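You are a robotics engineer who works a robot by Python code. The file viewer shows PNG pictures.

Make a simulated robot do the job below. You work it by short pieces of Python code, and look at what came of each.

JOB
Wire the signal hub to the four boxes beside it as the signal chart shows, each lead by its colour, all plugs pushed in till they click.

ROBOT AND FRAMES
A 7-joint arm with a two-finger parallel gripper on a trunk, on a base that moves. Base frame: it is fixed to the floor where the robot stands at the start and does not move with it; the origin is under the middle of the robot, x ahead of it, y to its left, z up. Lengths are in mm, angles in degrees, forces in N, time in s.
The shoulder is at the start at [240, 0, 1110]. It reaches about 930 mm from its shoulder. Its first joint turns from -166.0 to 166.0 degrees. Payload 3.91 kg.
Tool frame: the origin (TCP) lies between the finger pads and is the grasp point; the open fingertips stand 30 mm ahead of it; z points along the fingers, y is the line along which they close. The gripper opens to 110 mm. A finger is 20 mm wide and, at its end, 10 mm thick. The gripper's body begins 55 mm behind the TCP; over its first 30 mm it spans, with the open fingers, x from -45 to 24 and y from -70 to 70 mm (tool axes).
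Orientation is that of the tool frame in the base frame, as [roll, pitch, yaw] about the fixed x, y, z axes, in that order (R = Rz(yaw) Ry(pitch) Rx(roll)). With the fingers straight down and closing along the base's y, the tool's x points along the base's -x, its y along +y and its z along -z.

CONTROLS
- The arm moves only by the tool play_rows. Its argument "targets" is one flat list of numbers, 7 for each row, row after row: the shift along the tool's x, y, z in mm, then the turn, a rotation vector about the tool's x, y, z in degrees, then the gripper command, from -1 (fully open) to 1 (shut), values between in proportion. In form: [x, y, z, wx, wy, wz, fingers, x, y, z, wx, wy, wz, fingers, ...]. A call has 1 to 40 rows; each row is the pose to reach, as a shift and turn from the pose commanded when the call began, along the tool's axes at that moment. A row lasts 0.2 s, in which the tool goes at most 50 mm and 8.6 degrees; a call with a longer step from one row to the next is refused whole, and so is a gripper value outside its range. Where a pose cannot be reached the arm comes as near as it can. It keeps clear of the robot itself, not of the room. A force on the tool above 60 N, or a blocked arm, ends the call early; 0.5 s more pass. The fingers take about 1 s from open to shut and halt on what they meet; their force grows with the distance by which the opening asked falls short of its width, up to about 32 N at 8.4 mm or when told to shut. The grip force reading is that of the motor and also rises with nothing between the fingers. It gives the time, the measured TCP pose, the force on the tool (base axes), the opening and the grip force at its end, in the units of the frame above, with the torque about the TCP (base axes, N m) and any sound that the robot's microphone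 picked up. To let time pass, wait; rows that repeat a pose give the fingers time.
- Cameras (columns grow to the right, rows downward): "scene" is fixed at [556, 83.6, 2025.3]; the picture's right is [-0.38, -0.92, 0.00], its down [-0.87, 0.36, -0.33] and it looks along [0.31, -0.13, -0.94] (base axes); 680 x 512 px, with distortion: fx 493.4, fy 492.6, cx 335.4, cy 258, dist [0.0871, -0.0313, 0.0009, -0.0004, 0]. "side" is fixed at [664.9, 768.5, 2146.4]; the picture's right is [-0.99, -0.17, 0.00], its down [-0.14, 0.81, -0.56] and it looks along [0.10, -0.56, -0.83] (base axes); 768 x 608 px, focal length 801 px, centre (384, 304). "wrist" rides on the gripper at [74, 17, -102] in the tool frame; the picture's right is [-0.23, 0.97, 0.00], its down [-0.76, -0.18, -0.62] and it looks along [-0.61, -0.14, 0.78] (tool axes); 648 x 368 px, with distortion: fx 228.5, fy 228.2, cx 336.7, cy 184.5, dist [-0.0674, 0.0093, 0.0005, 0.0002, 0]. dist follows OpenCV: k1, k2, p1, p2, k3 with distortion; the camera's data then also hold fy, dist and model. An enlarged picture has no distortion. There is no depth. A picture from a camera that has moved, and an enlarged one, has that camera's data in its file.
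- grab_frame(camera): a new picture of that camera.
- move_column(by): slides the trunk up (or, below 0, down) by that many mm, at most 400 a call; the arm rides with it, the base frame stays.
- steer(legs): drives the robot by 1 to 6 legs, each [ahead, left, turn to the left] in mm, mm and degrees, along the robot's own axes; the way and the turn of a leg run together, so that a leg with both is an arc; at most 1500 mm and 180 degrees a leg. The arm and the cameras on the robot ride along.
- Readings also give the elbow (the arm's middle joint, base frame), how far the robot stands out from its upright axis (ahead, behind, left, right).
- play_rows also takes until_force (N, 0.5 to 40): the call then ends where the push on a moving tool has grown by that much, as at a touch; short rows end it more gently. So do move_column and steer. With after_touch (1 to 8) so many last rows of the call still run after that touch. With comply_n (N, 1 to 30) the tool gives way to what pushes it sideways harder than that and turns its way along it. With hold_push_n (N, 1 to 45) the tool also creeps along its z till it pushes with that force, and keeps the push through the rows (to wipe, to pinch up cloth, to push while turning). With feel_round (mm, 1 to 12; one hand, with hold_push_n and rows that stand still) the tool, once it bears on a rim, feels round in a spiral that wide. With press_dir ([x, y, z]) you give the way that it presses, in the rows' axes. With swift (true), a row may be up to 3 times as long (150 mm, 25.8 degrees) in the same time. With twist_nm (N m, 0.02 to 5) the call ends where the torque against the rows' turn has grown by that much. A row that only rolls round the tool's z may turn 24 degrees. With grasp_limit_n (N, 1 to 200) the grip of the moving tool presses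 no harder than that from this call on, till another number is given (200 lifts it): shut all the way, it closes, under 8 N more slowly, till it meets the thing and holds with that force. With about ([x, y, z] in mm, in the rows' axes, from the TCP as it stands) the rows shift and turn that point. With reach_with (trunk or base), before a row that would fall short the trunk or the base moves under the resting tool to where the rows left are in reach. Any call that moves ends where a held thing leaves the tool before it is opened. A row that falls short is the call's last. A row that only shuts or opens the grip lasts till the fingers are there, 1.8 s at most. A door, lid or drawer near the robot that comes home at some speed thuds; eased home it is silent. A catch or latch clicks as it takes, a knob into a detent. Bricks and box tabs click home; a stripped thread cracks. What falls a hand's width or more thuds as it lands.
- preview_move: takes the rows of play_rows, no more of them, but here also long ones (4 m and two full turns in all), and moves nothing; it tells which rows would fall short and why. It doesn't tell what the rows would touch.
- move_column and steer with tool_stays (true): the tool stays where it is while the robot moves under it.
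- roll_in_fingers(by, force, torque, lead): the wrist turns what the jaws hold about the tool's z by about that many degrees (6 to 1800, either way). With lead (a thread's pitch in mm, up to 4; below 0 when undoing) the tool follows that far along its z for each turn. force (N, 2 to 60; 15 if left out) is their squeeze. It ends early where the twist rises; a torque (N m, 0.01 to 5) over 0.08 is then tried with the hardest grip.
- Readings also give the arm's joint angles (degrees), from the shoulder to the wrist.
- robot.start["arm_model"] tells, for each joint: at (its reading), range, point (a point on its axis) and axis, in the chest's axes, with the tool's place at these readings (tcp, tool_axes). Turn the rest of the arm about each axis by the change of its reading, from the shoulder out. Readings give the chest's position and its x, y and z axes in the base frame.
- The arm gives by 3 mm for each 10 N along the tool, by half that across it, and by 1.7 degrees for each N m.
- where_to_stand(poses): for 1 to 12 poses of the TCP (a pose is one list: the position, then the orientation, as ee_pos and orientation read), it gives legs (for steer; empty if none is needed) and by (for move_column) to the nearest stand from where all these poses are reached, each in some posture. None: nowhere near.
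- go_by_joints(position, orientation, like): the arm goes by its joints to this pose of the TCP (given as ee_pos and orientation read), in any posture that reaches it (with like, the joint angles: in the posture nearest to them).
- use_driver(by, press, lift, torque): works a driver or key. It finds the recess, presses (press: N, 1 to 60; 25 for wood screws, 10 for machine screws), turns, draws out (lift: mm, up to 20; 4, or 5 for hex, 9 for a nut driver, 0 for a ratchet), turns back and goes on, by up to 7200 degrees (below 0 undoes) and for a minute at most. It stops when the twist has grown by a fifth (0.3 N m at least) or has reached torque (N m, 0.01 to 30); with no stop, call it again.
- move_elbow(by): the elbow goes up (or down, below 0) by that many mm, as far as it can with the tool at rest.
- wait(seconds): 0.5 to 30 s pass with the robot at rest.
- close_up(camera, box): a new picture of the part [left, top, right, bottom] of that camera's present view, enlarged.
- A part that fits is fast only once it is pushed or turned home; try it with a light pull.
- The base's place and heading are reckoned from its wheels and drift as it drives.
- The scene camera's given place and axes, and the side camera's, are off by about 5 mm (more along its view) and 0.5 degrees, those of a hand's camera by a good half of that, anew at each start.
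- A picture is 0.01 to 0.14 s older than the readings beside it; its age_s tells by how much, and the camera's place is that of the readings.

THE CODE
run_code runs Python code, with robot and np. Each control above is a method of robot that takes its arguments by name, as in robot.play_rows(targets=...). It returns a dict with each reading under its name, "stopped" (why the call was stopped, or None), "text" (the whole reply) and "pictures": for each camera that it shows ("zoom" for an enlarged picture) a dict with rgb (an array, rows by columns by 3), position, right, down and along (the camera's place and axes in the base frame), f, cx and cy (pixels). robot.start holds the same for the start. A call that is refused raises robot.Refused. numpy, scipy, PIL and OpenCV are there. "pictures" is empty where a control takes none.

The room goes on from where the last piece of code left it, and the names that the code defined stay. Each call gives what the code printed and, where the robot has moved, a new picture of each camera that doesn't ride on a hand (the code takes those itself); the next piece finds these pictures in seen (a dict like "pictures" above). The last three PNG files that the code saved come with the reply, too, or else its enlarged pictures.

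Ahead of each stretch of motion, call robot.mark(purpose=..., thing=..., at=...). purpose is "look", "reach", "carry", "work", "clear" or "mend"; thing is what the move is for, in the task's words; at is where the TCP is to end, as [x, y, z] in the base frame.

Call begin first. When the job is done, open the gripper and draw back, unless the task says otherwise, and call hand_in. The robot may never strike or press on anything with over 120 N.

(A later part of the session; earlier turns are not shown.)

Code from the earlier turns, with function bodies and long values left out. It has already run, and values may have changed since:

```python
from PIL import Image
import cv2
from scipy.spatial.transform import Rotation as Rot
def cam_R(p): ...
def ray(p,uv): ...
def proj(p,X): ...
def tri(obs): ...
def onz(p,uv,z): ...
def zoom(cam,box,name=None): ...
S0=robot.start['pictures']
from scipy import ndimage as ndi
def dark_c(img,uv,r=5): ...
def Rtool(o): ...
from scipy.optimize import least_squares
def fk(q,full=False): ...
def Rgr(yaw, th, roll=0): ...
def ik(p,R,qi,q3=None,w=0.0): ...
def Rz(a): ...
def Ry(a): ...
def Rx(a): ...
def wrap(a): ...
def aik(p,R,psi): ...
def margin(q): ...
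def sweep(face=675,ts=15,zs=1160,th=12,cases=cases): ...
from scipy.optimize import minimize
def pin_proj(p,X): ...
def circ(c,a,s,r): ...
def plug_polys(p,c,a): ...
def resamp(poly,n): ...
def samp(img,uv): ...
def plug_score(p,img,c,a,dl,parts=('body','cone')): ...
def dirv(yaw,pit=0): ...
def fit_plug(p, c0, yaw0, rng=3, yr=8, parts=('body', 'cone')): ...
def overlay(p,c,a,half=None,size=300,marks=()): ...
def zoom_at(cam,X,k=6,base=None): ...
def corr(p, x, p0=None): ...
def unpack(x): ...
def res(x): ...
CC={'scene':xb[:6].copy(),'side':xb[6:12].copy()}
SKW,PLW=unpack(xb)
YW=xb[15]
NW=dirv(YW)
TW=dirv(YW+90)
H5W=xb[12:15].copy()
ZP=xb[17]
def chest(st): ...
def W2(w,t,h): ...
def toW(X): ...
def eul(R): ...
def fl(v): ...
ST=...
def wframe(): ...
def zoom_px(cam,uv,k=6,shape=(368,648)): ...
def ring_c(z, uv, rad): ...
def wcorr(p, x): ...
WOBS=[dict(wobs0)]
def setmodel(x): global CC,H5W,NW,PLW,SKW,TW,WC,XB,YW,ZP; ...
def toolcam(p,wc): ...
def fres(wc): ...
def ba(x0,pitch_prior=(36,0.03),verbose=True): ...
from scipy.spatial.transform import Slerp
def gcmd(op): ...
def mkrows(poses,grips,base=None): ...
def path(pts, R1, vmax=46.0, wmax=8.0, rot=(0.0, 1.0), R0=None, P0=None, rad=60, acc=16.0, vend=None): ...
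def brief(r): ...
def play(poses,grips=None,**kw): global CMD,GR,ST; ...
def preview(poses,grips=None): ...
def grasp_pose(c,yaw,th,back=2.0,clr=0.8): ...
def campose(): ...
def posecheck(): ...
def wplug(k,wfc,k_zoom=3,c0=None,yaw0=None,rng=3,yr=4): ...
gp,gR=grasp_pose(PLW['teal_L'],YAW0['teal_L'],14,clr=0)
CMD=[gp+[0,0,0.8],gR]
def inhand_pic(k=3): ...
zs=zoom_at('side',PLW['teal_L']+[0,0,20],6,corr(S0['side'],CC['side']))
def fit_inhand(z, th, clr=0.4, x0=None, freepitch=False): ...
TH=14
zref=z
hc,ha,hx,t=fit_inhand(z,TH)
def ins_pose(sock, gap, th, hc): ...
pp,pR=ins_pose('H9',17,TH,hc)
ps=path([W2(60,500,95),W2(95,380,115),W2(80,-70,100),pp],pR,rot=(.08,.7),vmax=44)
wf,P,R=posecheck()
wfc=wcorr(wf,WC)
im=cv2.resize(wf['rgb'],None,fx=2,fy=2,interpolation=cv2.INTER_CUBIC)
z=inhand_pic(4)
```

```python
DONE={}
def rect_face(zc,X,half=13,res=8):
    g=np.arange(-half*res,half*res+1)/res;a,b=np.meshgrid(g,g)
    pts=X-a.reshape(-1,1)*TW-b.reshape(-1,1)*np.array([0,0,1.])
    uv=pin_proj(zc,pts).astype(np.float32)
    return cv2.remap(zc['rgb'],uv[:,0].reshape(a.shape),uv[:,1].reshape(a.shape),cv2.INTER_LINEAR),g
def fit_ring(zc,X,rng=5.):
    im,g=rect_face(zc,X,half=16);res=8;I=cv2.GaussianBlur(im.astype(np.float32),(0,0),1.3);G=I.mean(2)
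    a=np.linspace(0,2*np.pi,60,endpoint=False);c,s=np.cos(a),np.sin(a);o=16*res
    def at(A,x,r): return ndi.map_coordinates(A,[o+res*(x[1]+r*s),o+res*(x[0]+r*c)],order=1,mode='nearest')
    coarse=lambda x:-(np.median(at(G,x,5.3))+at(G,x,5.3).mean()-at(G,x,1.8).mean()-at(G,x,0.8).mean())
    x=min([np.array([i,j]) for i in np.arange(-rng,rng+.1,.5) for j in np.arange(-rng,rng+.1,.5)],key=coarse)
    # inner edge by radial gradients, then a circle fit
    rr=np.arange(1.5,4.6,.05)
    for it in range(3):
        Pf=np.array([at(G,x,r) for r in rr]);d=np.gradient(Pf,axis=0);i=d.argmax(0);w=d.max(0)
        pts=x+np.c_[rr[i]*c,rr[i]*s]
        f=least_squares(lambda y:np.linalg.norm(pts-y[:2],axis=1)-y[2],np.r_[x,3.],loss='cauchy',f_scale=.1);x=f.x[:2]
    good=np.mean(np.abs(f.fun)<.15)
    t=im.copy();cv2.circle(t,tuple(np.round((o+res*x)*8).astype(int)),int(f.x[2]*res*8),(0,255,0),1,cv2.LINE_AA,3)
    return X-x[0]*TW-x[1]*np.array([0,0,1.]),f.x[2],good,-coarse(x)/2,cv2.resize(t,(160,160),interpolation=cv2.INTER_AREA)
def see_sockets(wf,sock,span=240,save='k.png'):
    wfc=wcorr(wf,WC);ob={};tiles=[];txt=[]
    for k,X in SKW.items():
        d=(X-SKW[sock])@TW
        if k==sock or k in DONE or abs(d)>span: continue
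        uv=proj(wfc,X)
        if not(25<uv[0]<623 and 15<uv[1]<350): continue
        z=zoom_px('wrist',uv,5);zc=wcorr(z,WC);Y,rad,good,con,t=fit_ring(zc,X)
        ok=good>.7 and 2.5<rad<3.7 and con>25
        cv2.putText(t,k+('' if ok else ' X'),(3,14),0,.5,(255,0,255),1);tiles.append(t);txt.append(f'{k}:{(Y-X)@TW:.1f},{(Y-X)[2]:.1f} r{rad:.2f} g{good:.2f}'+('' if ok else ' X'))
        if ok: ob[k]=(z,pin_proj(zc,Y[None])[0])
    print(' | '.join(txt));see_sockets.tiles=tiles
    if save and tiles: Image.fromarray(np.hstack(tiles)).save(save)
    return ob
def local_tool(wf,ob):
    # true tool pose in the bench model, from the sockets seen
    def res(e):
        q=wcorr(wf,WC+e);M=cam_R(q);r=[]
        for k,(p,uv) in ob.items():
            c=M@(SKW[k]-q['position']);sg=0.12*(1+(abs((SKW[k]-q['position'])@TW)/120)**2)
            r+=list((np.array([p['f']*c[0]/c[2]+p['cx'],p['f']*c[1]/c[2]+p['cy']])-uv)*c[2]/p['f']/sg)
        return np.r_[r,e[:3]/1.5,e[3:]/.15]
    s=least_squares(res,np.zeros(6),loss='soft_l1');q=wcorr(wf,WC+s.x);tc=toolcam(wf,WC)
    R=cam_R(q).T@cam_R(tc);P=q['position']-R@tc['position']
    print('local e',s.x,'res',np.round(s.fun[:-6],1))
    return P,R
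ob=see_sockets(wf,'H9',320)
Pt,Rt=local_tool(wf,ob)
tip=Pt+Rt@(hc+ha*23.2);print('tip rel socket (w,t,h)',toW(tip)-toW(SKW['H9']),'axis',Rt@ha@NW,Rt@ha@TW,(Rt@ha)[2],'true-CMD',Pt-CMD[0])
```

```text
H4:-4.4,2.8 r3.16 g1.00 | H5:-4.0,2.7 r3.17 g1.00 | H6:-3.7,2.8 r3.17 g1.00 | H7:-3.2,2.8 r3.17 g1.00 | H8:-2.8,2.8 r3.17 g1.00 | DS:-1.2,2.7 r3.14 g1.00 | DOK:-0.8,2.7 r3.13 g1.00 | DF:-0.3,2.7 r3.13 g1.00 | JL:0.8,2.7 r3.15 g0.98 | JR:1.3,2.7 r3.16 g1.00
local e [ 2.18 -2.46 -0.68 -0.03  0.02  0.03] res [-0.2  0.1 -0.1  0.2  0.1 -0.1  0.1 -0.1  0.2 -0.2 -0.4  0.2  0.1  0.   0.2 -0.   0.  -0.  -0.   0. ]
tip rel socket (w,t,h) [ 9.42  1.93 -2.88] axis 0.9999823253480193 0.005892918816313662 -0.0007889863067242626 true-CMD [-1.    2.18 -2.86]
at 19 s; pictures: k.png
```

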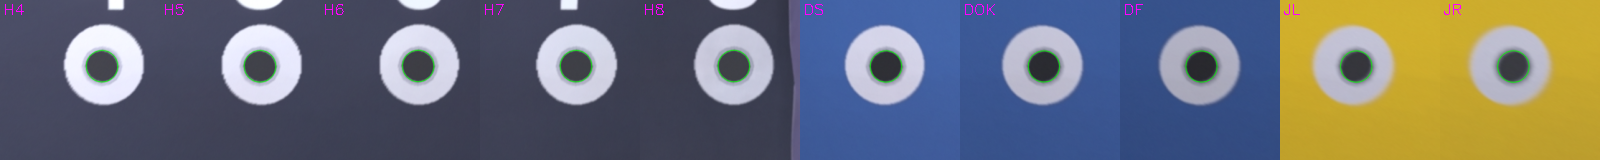

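```python
WOBS.append(ob)
UP=np.array([0,0,1.])
robot.mark(purpose='work',thing='push teal plug into HUB 9',at=fl(ins_pose('H9',0,TH,hc)[0]))
d=SKW['H9']-NW*2.0-tip
r=play(path([CMD[0]+d],CMD[1],acc=5),1.0)
def measure(sock,span=240):
    wf,P,R=campose();ob=see_sockets(wf,sock,span);Pt,Rt=local_tool(wf,ob)
    tip=Pt+Rt@(hc+ha*23.2);a=Rt@ha
    print('tip rel socket (w,t,h)',toW(tip)-toW(SKW[sock]),'axis t,h deg',np.degrees([a@TW,a[2]]),'true-CMD',toW(Pt)-toW(CMD[0]))
    return tip,Pt,Rt,ob
tip,Pt,Rt,ob=measure('H9')
z=inhand_pic(5);Image.fromarray(cv2.resize(z['rgb'],None,fx=1.5,fy=1.5,interpolation=cv2.INTER_CUBIC)).save('o.png')
zs=zoom_at('side',SKW['H9'],6,corr(S0['side'],CC['side']));Image.fromarray(zs['rgb']).save('s.png')
```

```text
t 19.9 stop None W [  31.7 -145.    66.4] F [0.1, 0.2, -0.8] M [0.02, 0.01, 0.01] open 10.4 ff 32.4 q [-32, 95, 94, 100, -81, -80, -69] trunk 55.0
   > joints allow a turn about the tool's z of: [240.0, -120.0]
H4:-1.2,0.8 r3.23 g1.00 | H5:-1.5,0.7 r3.23 g1.00 | H6:-1.9,0.7 r3.23 g1.00 | H7:-2.2,0.7 r3.24 g0.98 | H8:-2.5,0.6 r3.23 g1.00 | DS:-3.5,0.4 r3.22 g1.00 | DOK:-4.1,0.3 r3.21 g1.00 | DF:-4.6,0.3 r3.20 g1.00
local e [ 2.76 -1.    1.45 -0.01  0.01  0.06] res [-0.2  0.1 -0.2  0.1  0.  -0.1  0.1 -0.1  0.2 -0.1 -0.4  0.2  0.2  0.1  0.2 -0. ]
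tip rel socket (w,t,h) [1.16 0.4  1.9 ] axis t,h deg [ 0.33 -0.14] true-CMD [ 0.72  2.2  -0.91]
at 20 s; pictures: scene, side, k.png, o.png, s.png
```

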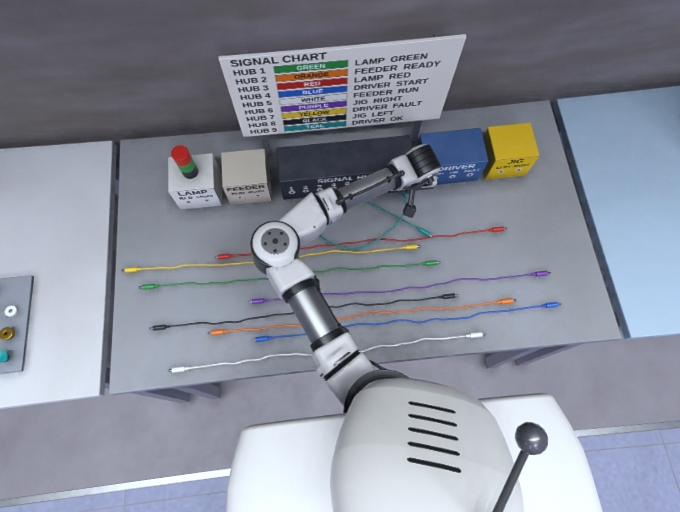

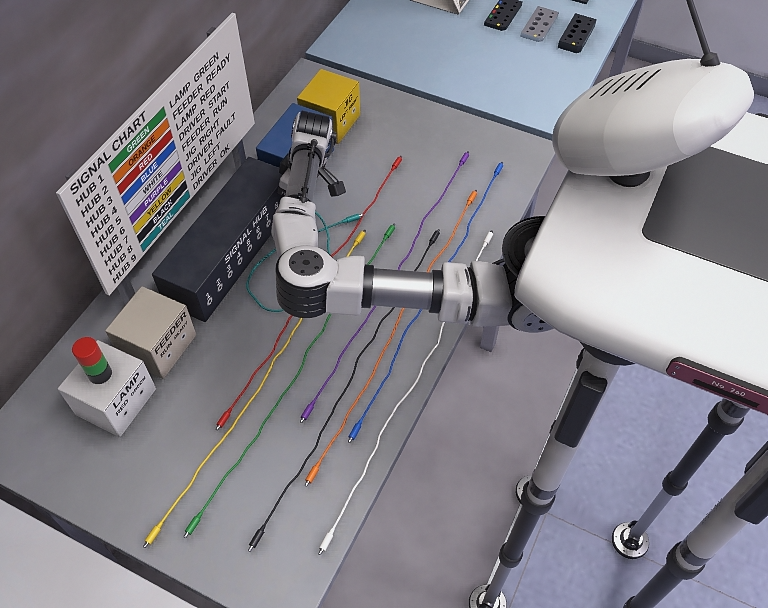

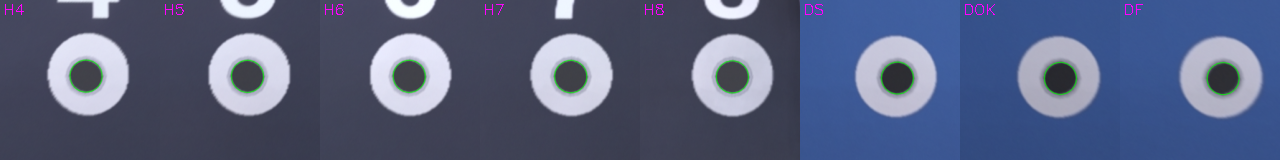

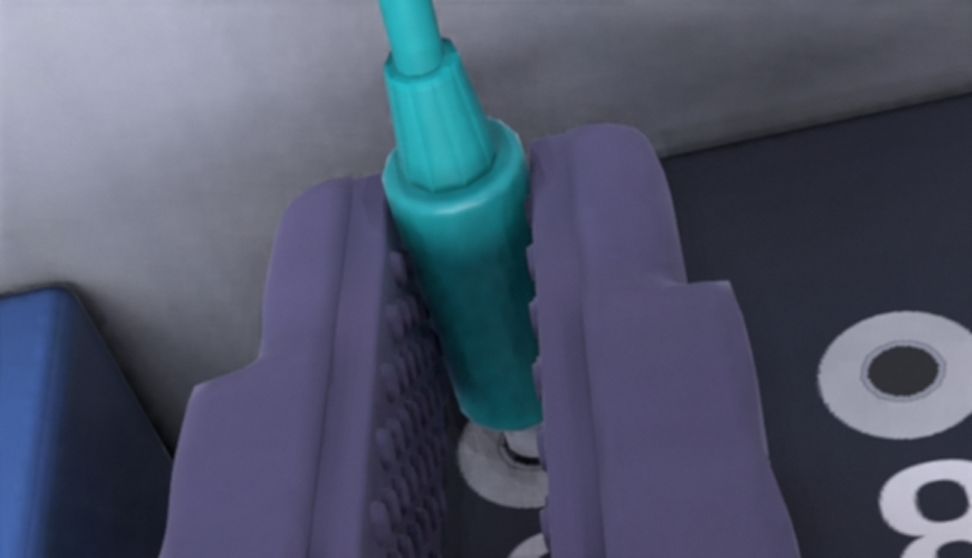

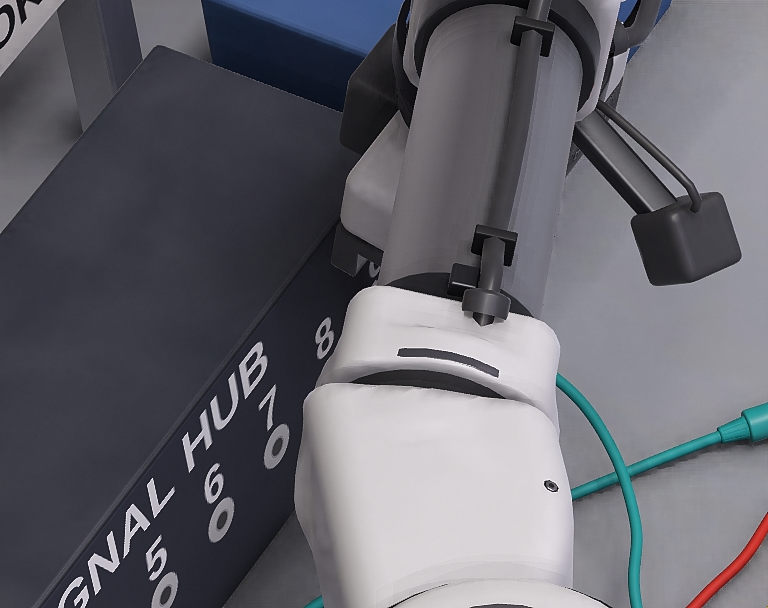

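```python
WOBS.append(ob)
p0=CMD[0]-UP*1.4-TW*0.4;R_=CMD[1]
ps=[(p0,R_)]+[(p0+NW*s,R_) for s in np.arange(1,14.1,1.5)]
r=play(ps,1.0,until_force=16)
tip,Pt,Rt,ob=measure('H9')
z=inhand_pic(5);Image.fromarray(cv2.resize(z['rgb'],None,fx=1.5,fy=1.5,interpolation=cv2.INTER_CUBIC)).save('o.png')
```

```text
t 22.1 stop None W [  19.3 -145.3   64.8] F [-11.2, 6.6, 0.8] M [0.16, 0.28, 0.06] open 10.4 ff 32.4 q [-31, 94, 94, 97, -82, -81, -67] trunk 55.0
   > joints allow a turn about the tool's z of: [240.0, -120.0]
   > heard: snap
H4:-1.6,1.1 r3.20 g0.98 | H5:-1.5,1.1 r3.20 g1.00 | H6:-1.4,1.2 r3.20 g0.98 | H7:-1.2,1.3 r3.20 g1.00 | H8:-1.0,1.3 r3.19 g1.00 | DS:-0.0,1.4 r3.16 g1.00 | DOK:0.2,1.4 r3.16 g1.00 | DF:0.5,1.5 r3.15 g1.00
local e [ 0.7  -1.01 -0.31 -0.02  0.03 -0.03] res [-0.2  0.1 -0.1  0.2  0.1 -0.   0.1 -0.1  0.2 -0.1 -0.5  0.2  0.1 -0.1  0.2 -0.1]
tip rel socket (w,t,h) [-8.63  0.39  0.97] axis t,h deg [ 0.37 -0.8 ] true-CMD [ 3.62  2.5  -0.1 ]
at 22 s; pictures: scene, side, k.png, o.png
```

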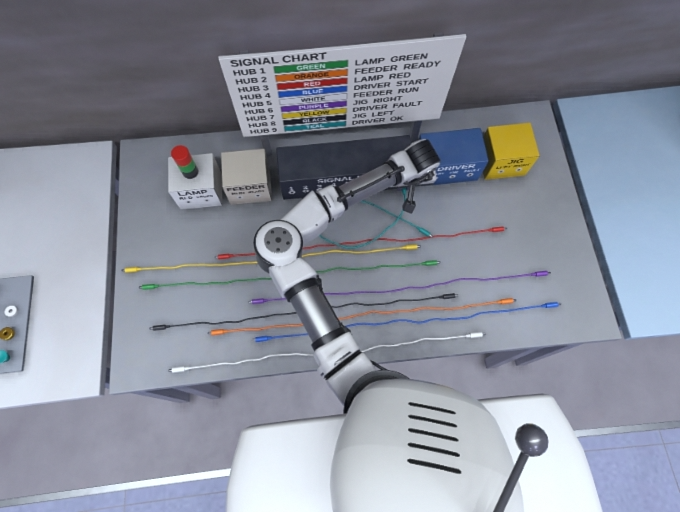

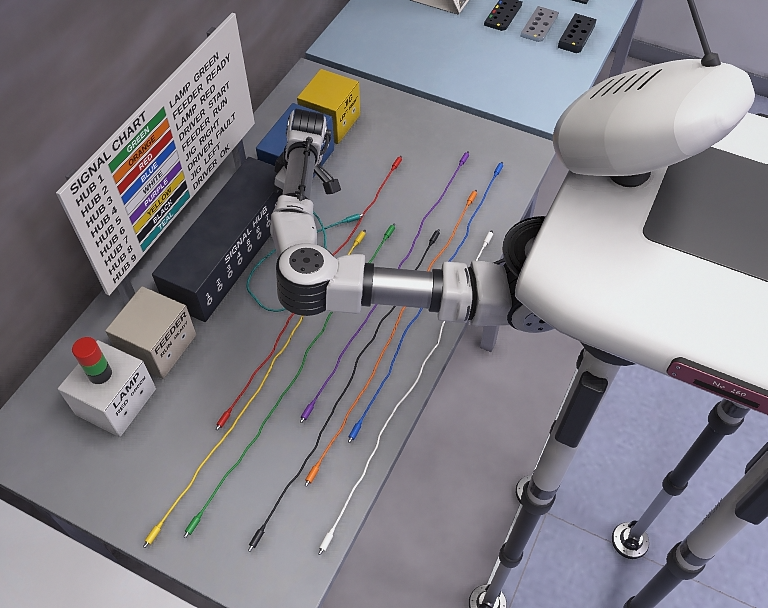

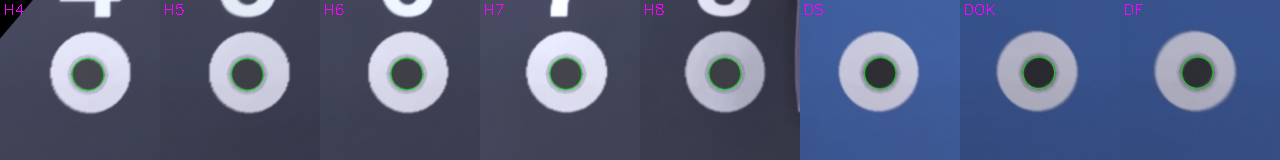

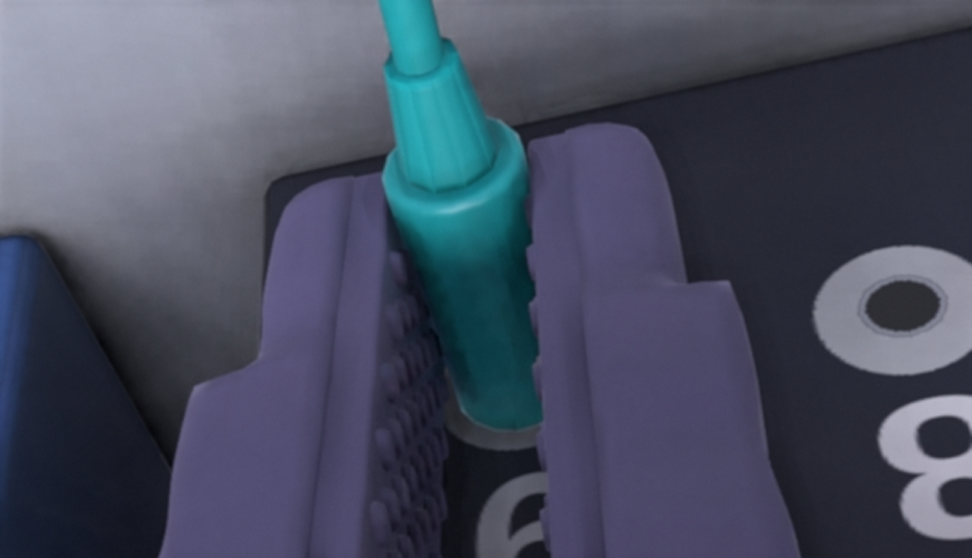

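```python
def Fw(r): F=np.array(r['wrist_force']);return np.array([F@NW,F@TW,F[2]])
F0=Fw(ST);print(F0)
p0=CMD[0].copy()
r=play([(p0-NW*s,R_) for s in (1.2,2.2,2.9,3.4,3.9,4.4,4.9)],1.0,until_force=float(-F0[0]+2.5))
print(Fw(r))
tip,Pt,Rt,ob=measure('H9')
```

```text
[-12.64   3.02   0.8 ]
t 23.7 stop None W [  19.6 -145.2   64.5] F [0.4, -0.5, -0.1] M [-0.03, -0.03, 0.0] open 10.4 ff 31.8 q [-31, 94, 94, 98, -81, -80, -67] trunk 55.0
   > joints allow a turn about the tool's z of: [240.0, -120.0]
[ 0.53 -0.36 -0.1 ]
H4:-2.2,1.7 r3.20 g0.98 | H5:-2.1,1.7 r3.19 g1.00 | H6:-2.0,1.7 r3.19 g0.98 | H7:-1.9,1.8 r3.20 g1.00 | H8:-1.7,1.8 r3.19 g0.98 | DS:-0.9,1.8 r3.16 g1.00 | DOK:-0.8,1.8 r3.16 g1.00 | DF:-0.7,1.8 r3.16 g1.00
local e [ 1.32 -1.52  0.08 -0.03  0.   -0.01] res [-0.2  0.1 -0.1  0.1  0.1 -0.   0.2 -0.2  0.1 -0.1 -0.4  0.2  0.1 -0.1  0.3 -0.1]
tip rel socket (w,t,h) [-8.63  0.4   1.02] axis t,h deg [ 0.34 -0.2 ] true-CMD [-1.    2.59 -0.36]
at 24 s; pictures: scene, side, k.png
```

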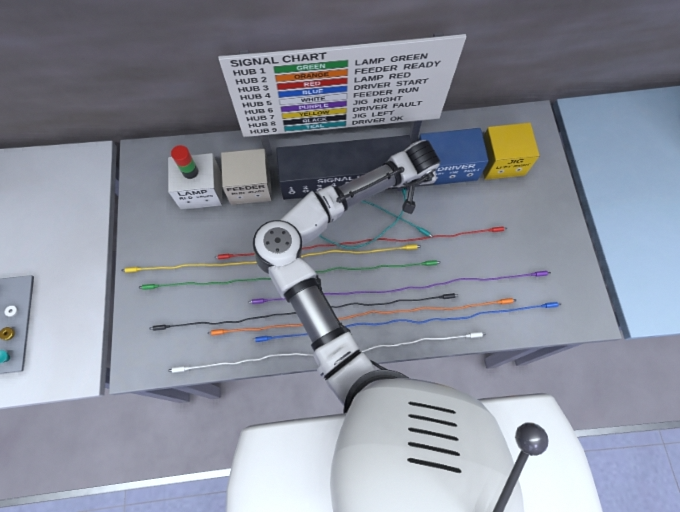

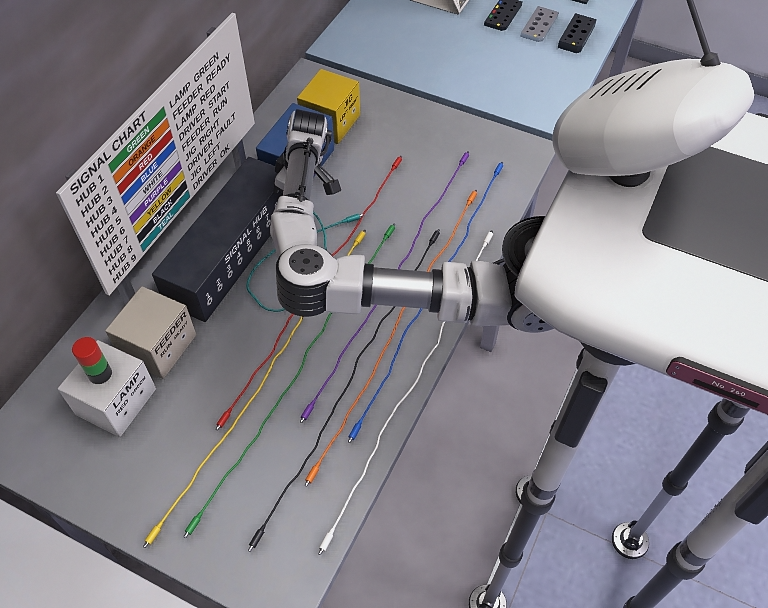

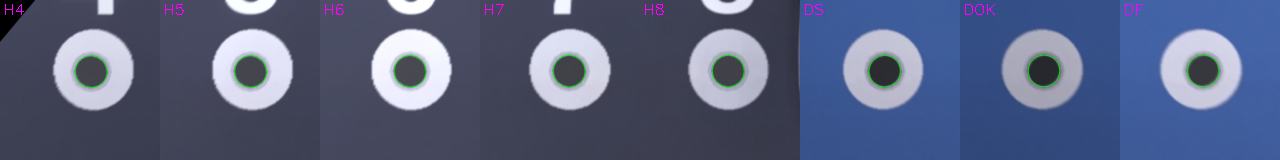

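```python
p0=CMD[0].copy()
r=play([(p0-NW*s,R_) for s in (.5,1.0,1.4,1.8)],1.0,until_force=3)
print(Fw(r))
tip,Pt,Rt,ob=measure('H9')
scc=corr(S0['scene'],CC['scene']);sdc=corr(S0['side'],CC['side'])
z=zoom_at('scene',W2(130,-150,6),4,scc);Image.fromarray(z['rgb']).save('s.png')
```

```text
t 24.9 stop stopped in row 4: the force on the tool changed by as much as was asked; the commanded pose now lies on the row's line, as far along as the tool got W [  19.6 -145.2   64.5] F [0.9, 0.4, 0.3] M [0.0, -0.01, 0.03] open 10.4 ff 32.2 q [-31, 94, 94, 98, -81, -80, -68] trunk 53.0
   > joints allow a turn about the tool's z of: [240.0, -120.0]
   > stopped in row 4: the force on the tool changed by as much as was asked; the commanded pose now lies on the row's line, as far along as the tool got
[0.74 0.65 0.3 ]
H4:-3.1,0.6 r3.19 g0.98 | H5:-2.9,0.6 r3.19 g0.98 | H6:-2.8,0.8 r3.20 g1.00 | H7:-2.5,0.8 r3.19 g0.98 | H8:-2.4,0.9 r3.20 g1.00 | DS:-1.7,1.1 r3.17 g1.00 | DOK:-1.5,1.2 r3.16 g1.00 | DF:-1.5,1.2 r3.16 g1.00
local e [ 1.82 -0.94 -0.55 -0.04 -0.07 -0.07] res [-0.   0.1  0.   0.2  0.1 -0.1 -0.  -0.   0.1 -0.1 -0.3  0.1  0.1 -0.1  0.3 -0.1]
tip rel socket (w,t,h) [-8.63  0.43  1.03] axis t,h deg [ 0.31 -0.  ] true-CMD [2.02 1.37 1.24]
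at 25 s; pictures: scene, side, k.png, s.png
```

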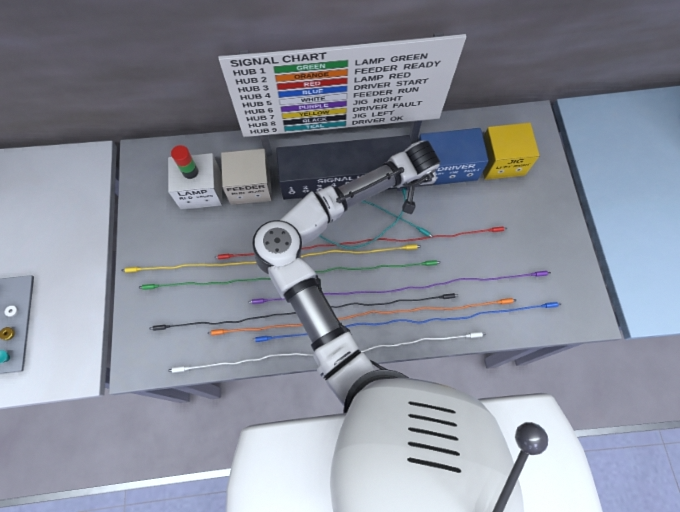

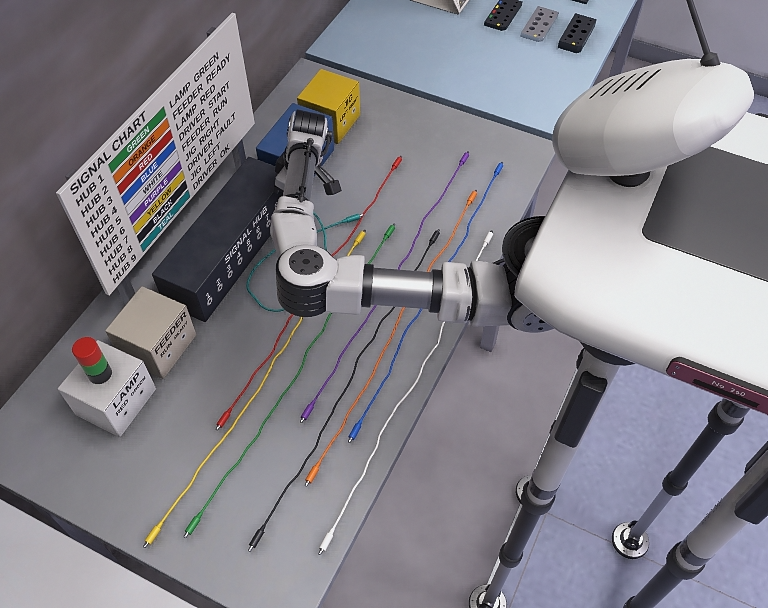

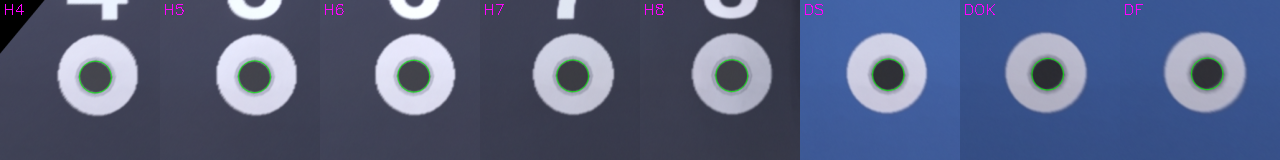

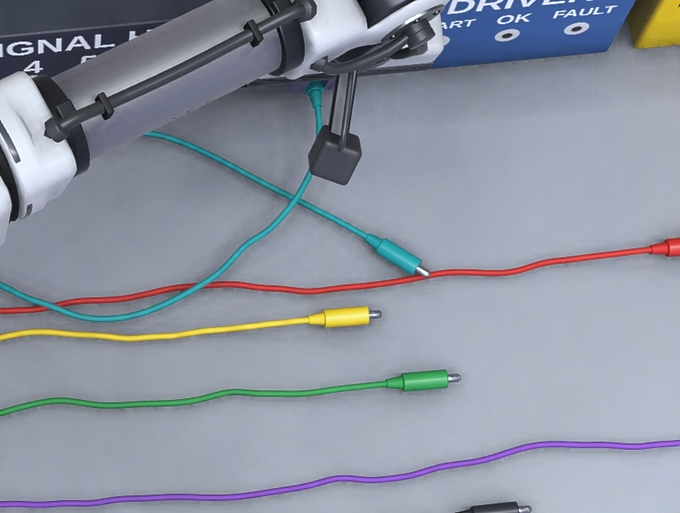

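```python
WOBS.append(ob);setmodel(ba(XB,verbose=False));DONE['H9']='teal'
print(H5W,YW,ZP,WC,XB[18:27])
def fixedcam(c): return corr(S0[c],CC[c])
def fzoom(cam,X,k):
    z=zoom_at(cam,X,k,fixedcam(cam));return corr(z,CC[cam])
def ortho(zc,w0,w1,t0,t1,h=4,res=2.):
    ts=np.arange(t1,t0,-1/res);ws=np.arange(w0,w1,1/res);T,Wg=np.meshgrid(ts,ws)
    X=H5W*[1,1,0]-Wg.reshape(-1,1)*NW+T.reshape(-1,1)*TW+[0,0,ZP-6+h]
    uv=(pin_proj(zc,X) if 'dist' not in zc else proj(zc,X)).astype(np.float32)
    im=cv2.remap(zc['rgb'],uv[:,0].reshape(T.shape),uv[:,1].reshape(T.shape),cv2.INTER_CUBIC)
    return im,(lambda X:np.array([(t1-toW(X)[1])*res,(toW(X)[0]-w0)*res]))
def footprint(im,f,gp,gR,op):
    for s in(-1,1):
        q=[f(gp+gR@np.array([x,s*y,30.])) for x,y in((10,op/2),(10,op/2+10),(-10,op/2+10),(-10,op/2))]
        cv2.polylines(im,[np.round(np.array(q)*8).astype(np.int32)],True,(255,0,255),1,cv2.LINE_AA,3)
def locate(w,t,yawrel,cam='scene',op=25,th=12,rng=6,yr=10,back=1.,save='g.png'):
    c0=W2(w,t,6);zc=fzoom(cam,c0,6);c,y,s=fit_plug(zc,c0,YW+yawrel,rng=rng,yr=yr)
    w,t,_=toW(c);print('plug at w,t',round(w,1),round(t,1),'yaw rel',round(y-YW,1),'score',round(s))
    im,f=ortho(zc,w-60,w+60,t-70,t+70,res=4.);footprint(im,f,*grasp_pose(c,y,th,back),op)
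    Image.fromarray(np.hstack([im[:480],overlay(zc,c,dirv(y),size=480)])).save(save)
    return c,y
X=onz(corr(z,CC['scene']),(400,257),ZP);print(toW(X))
c,y=locate(*toW(X)[:2],-125,op=22)
```

```text
[1096.44 -178.6   889.47] -17.082856194118513 856.3634011274683 [-1.03  1.79  0.2   0.16 -0.21  0.07] [ 408.6   362.42  278.47  232.22 -229.29 -275.3  -321.29 -402.37 -448.36]
[ 134.42 -187.34    6.  ]
plug at w,t 133.7 -186.1 yaw rel -131.4 score 719
at 25 s; pictures: g.png
```

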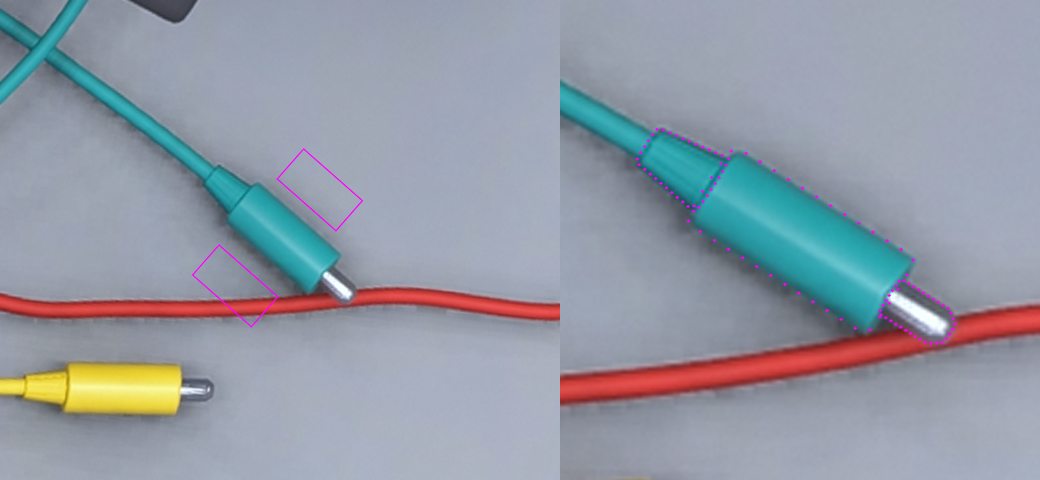

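```python
def resync():
    # reckon the commanded pose from the two pose readings (used after a stop by force)
    global CMD
    wf,P,R=campose();CMD=[(P+np.array(ST['ee_pos']))/2,CMD[1]]
HOV=24
def goto_plug(name,c,y,th,back=1.,op=25,release=True,hi=105,via=None,dry=False):
    global G
    gp,gR=grasp_pose(c,y,th,back,clr=0);hov=gp+UP*HOV;G=dict(c=c,y=y,th=th,back=back,op=op,name=name)
    p0=CMD[0].copy();a=toW(p0);b=toW(hov)
    up=W2(a[0]+12,a[1],max(hi,a[2]+45));L=np.hypot(*(a-b)[:2])
    pts=[up]+(via or [])+[W2(*(b[:2]+(a-b)[:2]*min(.12,25/L)),hi),hov]
    ps=path(pts,gR,rot=(.1,.92),rad=70)
    if dry: print(len(ps),[np.round(toW(a)).astype(int).tolist() for a,b in ps]);return preview(ps)
    pr=robot.preview_move(targets=mkrows(ps+[(gp,gR)],[gcmd(op)]*(len(ps)+1)))['text']
    if 'every row is in reach' not in pr: print(pr);raise RuntimeError('reach')
    if release:
        robot.mark(purpose='clear',thing='let go of the seated plug',at=fl(p0))
        r=play([(p0,CMD[1])],gcmd(25))
        assert r['opening']>18
    robot.mark(purpose='reach',thing=name,at=fl(gp))
    r=play(ps,[gcmd(25)]*3+[gcmd(op)]*(len(ps)-3));assert not r['stopped']
    look_plug()
def look_plug(rng=4.5,yr=5):
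    wf,P,R=posecheck();wfc=wcorr(wf,WC)
    z=zoom_at('wrist',G['c'],3,wfc);zc=wcorr(z,WC)
    c1,y1,s=fit_plug(zc,G['c'],G['y'],rng=rng,yr=yr)
    # the plug's place as seen from the tool, carried over to the commanded pose
    G['c1']=c1+(CMD[0]-P)*[1,1,0];G['y1']=y1;G['score']=s;G['dz']=(P[2]+ST['ee_pos'][2])/2-CMD[0][2]
    print('plug shift',c1-G['c'],'yaw',round(y1-G['y'],1),'score',round(s))
    Image.fromarray(overlay(zc,c1,dirv(y1),size=600,half=50)).save('o.png')
resync()
goto_plug('teal lead, second plug',c,y,15,back=3.5,op=20,dry=True)
goto_plug('teal lead, second plug',c,y,15,back=3.5,op=20)
```

```text
22 [[21, -144, 66], [22, -144, 70], [24, -144, 77], [27, -144, 85], [32, -145, 92], [38, -147, 98], [44, -149, 103], [52, -151, 106], [60, -154, 107], [68, -157, 108], [76, -160, 107], [84, -163, 106], [92, -166, 104], [99, -168, 100], [106, -171, 96], [112, -173, 90], [116, -174, 83], [120, -176, 76], [123, -177, 68], [125, -177, 61], [126, -178, 57], [126, -178, 56]]
every row is in reach
t 25.7 stop None W [  21.4 -144.9   64. ] F [-0.4, -0.1, -0.2] M [0.0, -0.03, 0.0] open 25.6 ff 0.0 q [-31, 94, 94, 98, -81, -80, -68] trunk 53.0
   > mean force: [0.07, 0.07, 0.95]
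   > joints allow a turn about the tool's z of: [240.0, -120.0]
t 30.3 stop None W [ 126.3 -177.7   55. ] F [0.2, 1.1, -0.2] M [0.01, 0.0, 0.04] open 20.5 ff 0.0 q [-34, 85, 88, 102, -99, -87, 63] trunk 53.0
   > joints allow a turn about the tool's z of: [110.0, -250.0]
cam-tool minus CMD [-1.45 -0.59 -0.1 ] [ 0.12  0.11 -0.3 ] | reading minus CMD [-0.1  -0.02 -0.53] [ 0.03  0.14 -0.27]
plug shift [-1.58 -0.72  0.  ] yaw -0.5 score 657
at 30 s; pictures: scene, side, o.png
```

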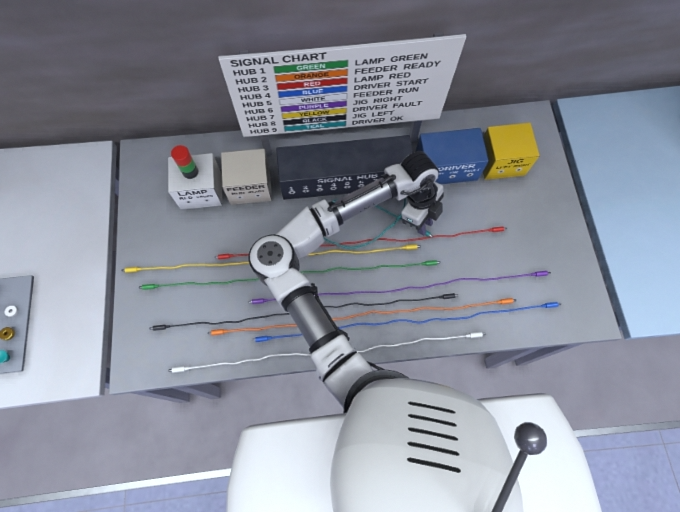

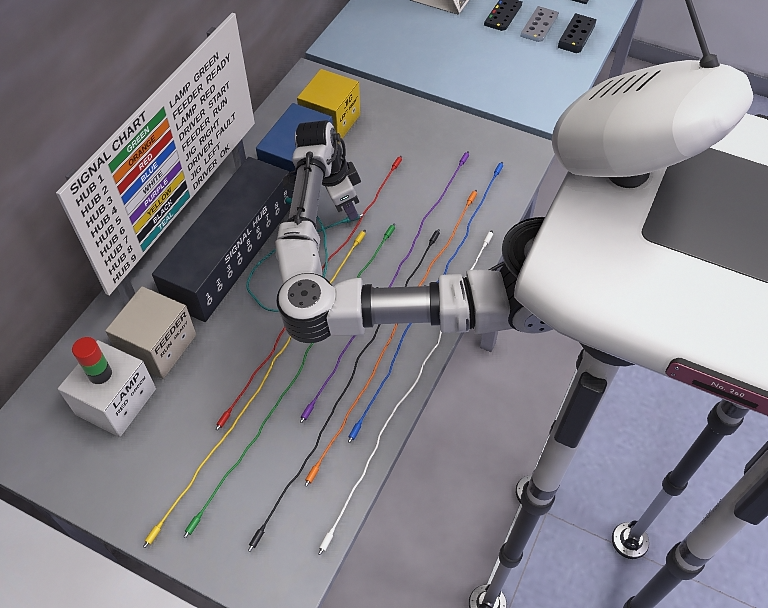

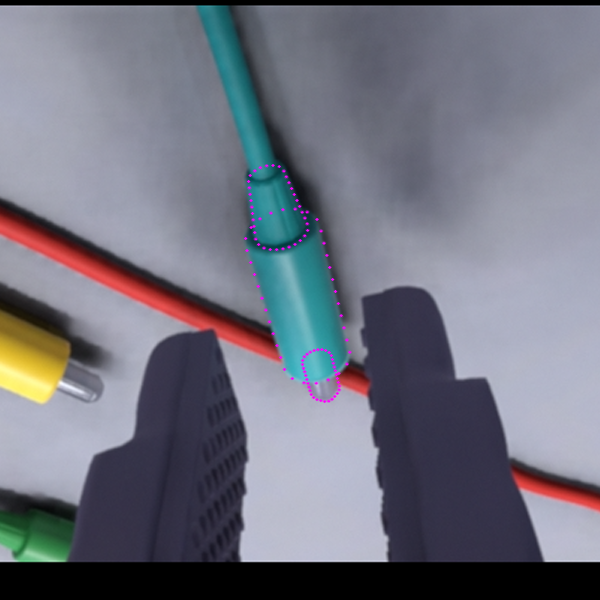

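```python
def descend_grasp(close=True,maxh=2.6):
    global CMD,hc,ha,hx,TH,zref
    TH=G['th'];gp,gR=grasp_pose(G['c1'],G['y1'],TH,G['back'],clr=0);p0,R0=CMD
    sl=Slerp([0,1],Rot.from_matrix([R0,gR]));ps=[]
    h0=p0[2]-gp[2];hs=[h0-4,h0-9,h0-14,h0-18,3.6,2.2,1.0,0,-1,-2,-3,-4]
    for i,h in enumerate(hs):
        u=min(1,(i+1)/3);q=p0+(gp-p0)*u;q[2]=gp[2]+h;ps.append((q,sl(u).as_matrix()))
    r=play(ps,gcmd(G['op']),until_force=2.5)
    resync();h=CMD[0][2]-gp[2];print('touch height',round(h,2),'xy off',(CMD[0]-gp)[:2])
    if not r['stopped'] or h>maxh: print('NOT closing');return False
    if close: return shut()
def shut():
    global hc,ha,hx,zref
    r=play([(CMD[0],CMD[1])],1.0)
    zref=inhand_pic(4);hc,ha,hx,t=fit_inhand(zref,TH,x0=[G['back']-1,0,0,0]);Image.fromarray(t).save('o.png')
    return 9<r['opening']<11.8
print(descend_grasp())
```

```text
t 32.9 stop stopped in row 10: the force on the tool changed by as much as was asked; the commanded pose now lies on the row's line, as far along as the tool got W [ 126.6 -178.4   30.4] F [0.8, 1.4, 1.0] M [0.0, 0.05, -0.03] open 20.4 ff 0.0 q [-34, 84, 90, 102, -97, -85, 64] trunk 52.0
   > joints allow a turn about the tool's z of: [100.0, -240.0]
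   > stopped in row 10: the force on the tool changed by as much as was asked; the commanded pose now lies on the row's line, as far along as the tool got
touch height 0.07 xy off [-0.32 -0.1 ]
t 33.6 stop None W [ 126.6 -178.4   30.5] F [-0.1, 0.7, -0.3] M [0.0, 0.02, 0.0] open 10.5 ff 31.9 q [-34, 84, 90, 102, -97, -85, 64] trunk 52.0
   > mean force: [0.15, -0.37, 0.58]
   > joints allow a turn about the tool's z of: [100.0, -240.0]
in hand [-2.76  0.09 27.62] [-0.97 -0.    0.26] x [ 2.05  0.09 -0.05 -0.12]
True
at 34 s; pictures: scene, side, o.png
```

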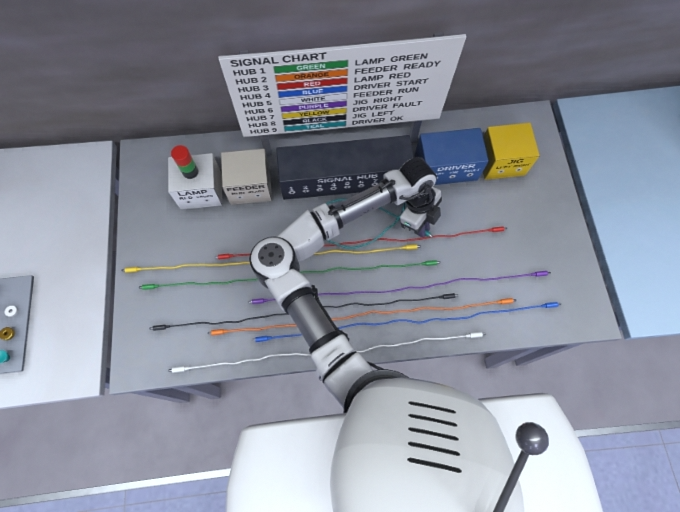

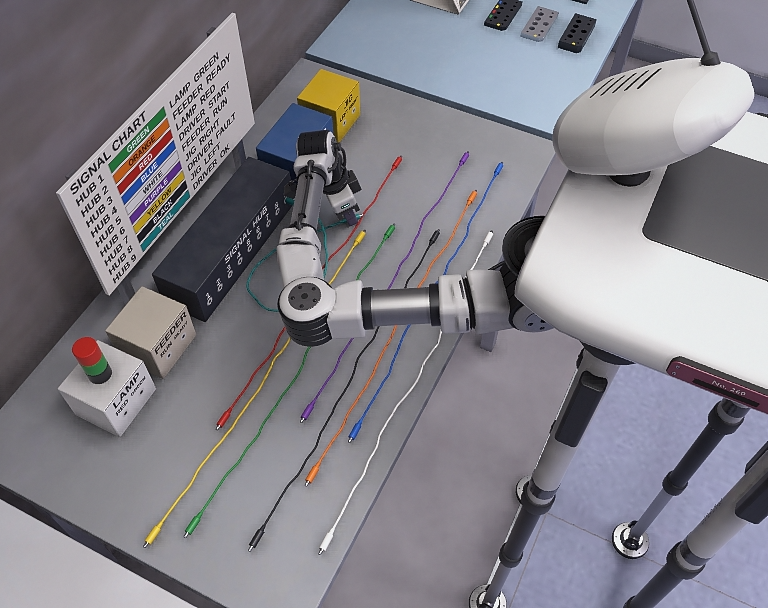

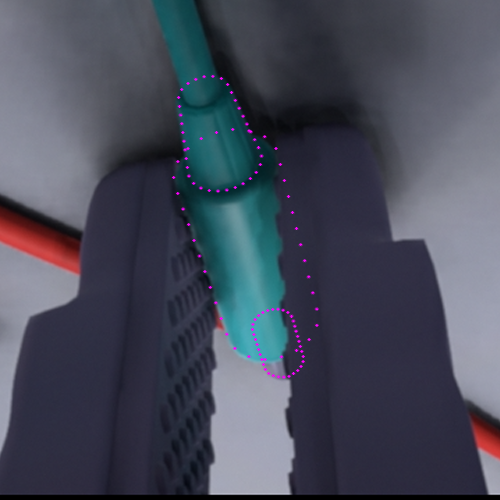

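```python
AIM=np.array([0.,0.4,1.0])   # where the pin tip reads (w,t,h) when it is on the socket's axis
def carry(name,sock,hi=95,via=None,rot=(.1,.85),gap=16.5,dry=False,appr=22):
    pp,pR=ins_pose(sock,gap,TH,hc);pp=pp+UP*(AIM[2]+1)+TW*AIM[1]
    a=toW(CMD[0]);b=toW(pp);L=np.hypot(*(a-b)[:2])
    e=np.array([b[0]+appr,b[1]+np.clip(a[1]-b[1],-1,1)*min(10,abs(a[1]-b[1]))])
    pts=[W2(*(a[:2]+(b-a)[:2]*min(.1,20/L)),hi)]+(via or [])+[W2(*e,max(hi,b[2]+30)),pp]
    ps=path(pts,pR,rot=rot,rad=70,vmax=44)
    if dry: print(len(ps),[np.round(toW(a)).astype(int).tolist() for a,b in ps]);return preview(ps)
    pr=robot.preview_move(targets=mkrows(ps+[(pp+NW*22,pR)],[1.]*(len(ps)+1)))['text']
    if 'every row is in reach' not in pr: print(pr);raise RuntimeError('reach')
    robot.mark(purpose='carry',thing=name,at=fl(pp))
    r=play(ps,1.0);assert not r['stopped']
    return check(sock)
def slip():
    z=inhand_pic(4);q=toolcam(z,WC)
    c,a,x,t=fit_inhand(z,TH,x0=hx);print('slip along',round(x[0]-hx[0],2))
    return x[0]-hx[0],t
def check(sock):
    global TIP,OB
    TIP,Pt,Rt,OB=measure(sock);s,t=slip()
    wf=robot.grab_frame(camera='wrist')['pictures']['wrist']
    Image.fromarray(np.hstack([t,cv2.resize(wf['rgb'],(880,500),interpolation=cv2.INTER_CUBIC)])).save('o.png')
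    return toW(TIP)-toW(SKW[sock])-AIM,s
print(carry('teal lead to DRIVER OK','DOK',hi=88))
```

```text
t 38.8 stop None W [  40.8 -275.    66. ] F [0.6, 0.8, -0.9] M [-0.02, 0.02, -0.02] open 10.5 ff 32.1 q [-14, 93, 93, 90, -78, -83, -77] trunk 52.0
   > joints allow a turn about the tool's z of: [250.0, -110.0]
H8:0.2,-0.2 r3.19 g1.00 | DS:0.5,-0.0 r3.21 g1.00 | DF:0.7,0.1 r3.15 g0.82 | JL:1.0,0.2 r3.16 g1.00 | JR:1.2,0.3 r3.16 g1.00
local e [-0.66  0.12 -0.34 -0.01 -0.01 -0.05] res [ 0.3  0.  -0.4  0.1  0.4 -0.1 -0.2 -0.  -0.1 -0.1]
tip rel socket (w,t,h) [ 7.6  -0.01  2.22] axis t,h deg [-0.39 -0.06] true-CMD [ 0.28 -0.21  0.26]
in hand [-3.38 -0.03 27.79] [-0.97 -0.01  0.26] x [ 2.69 -0.03 -0.28 -0.03]
slip along 0.64
(array([ 7.6 , -0.41,  1.22]), np.float64(0.6351642358969505))
at 39 s; pictures: scene, side, k.png, o.png
```

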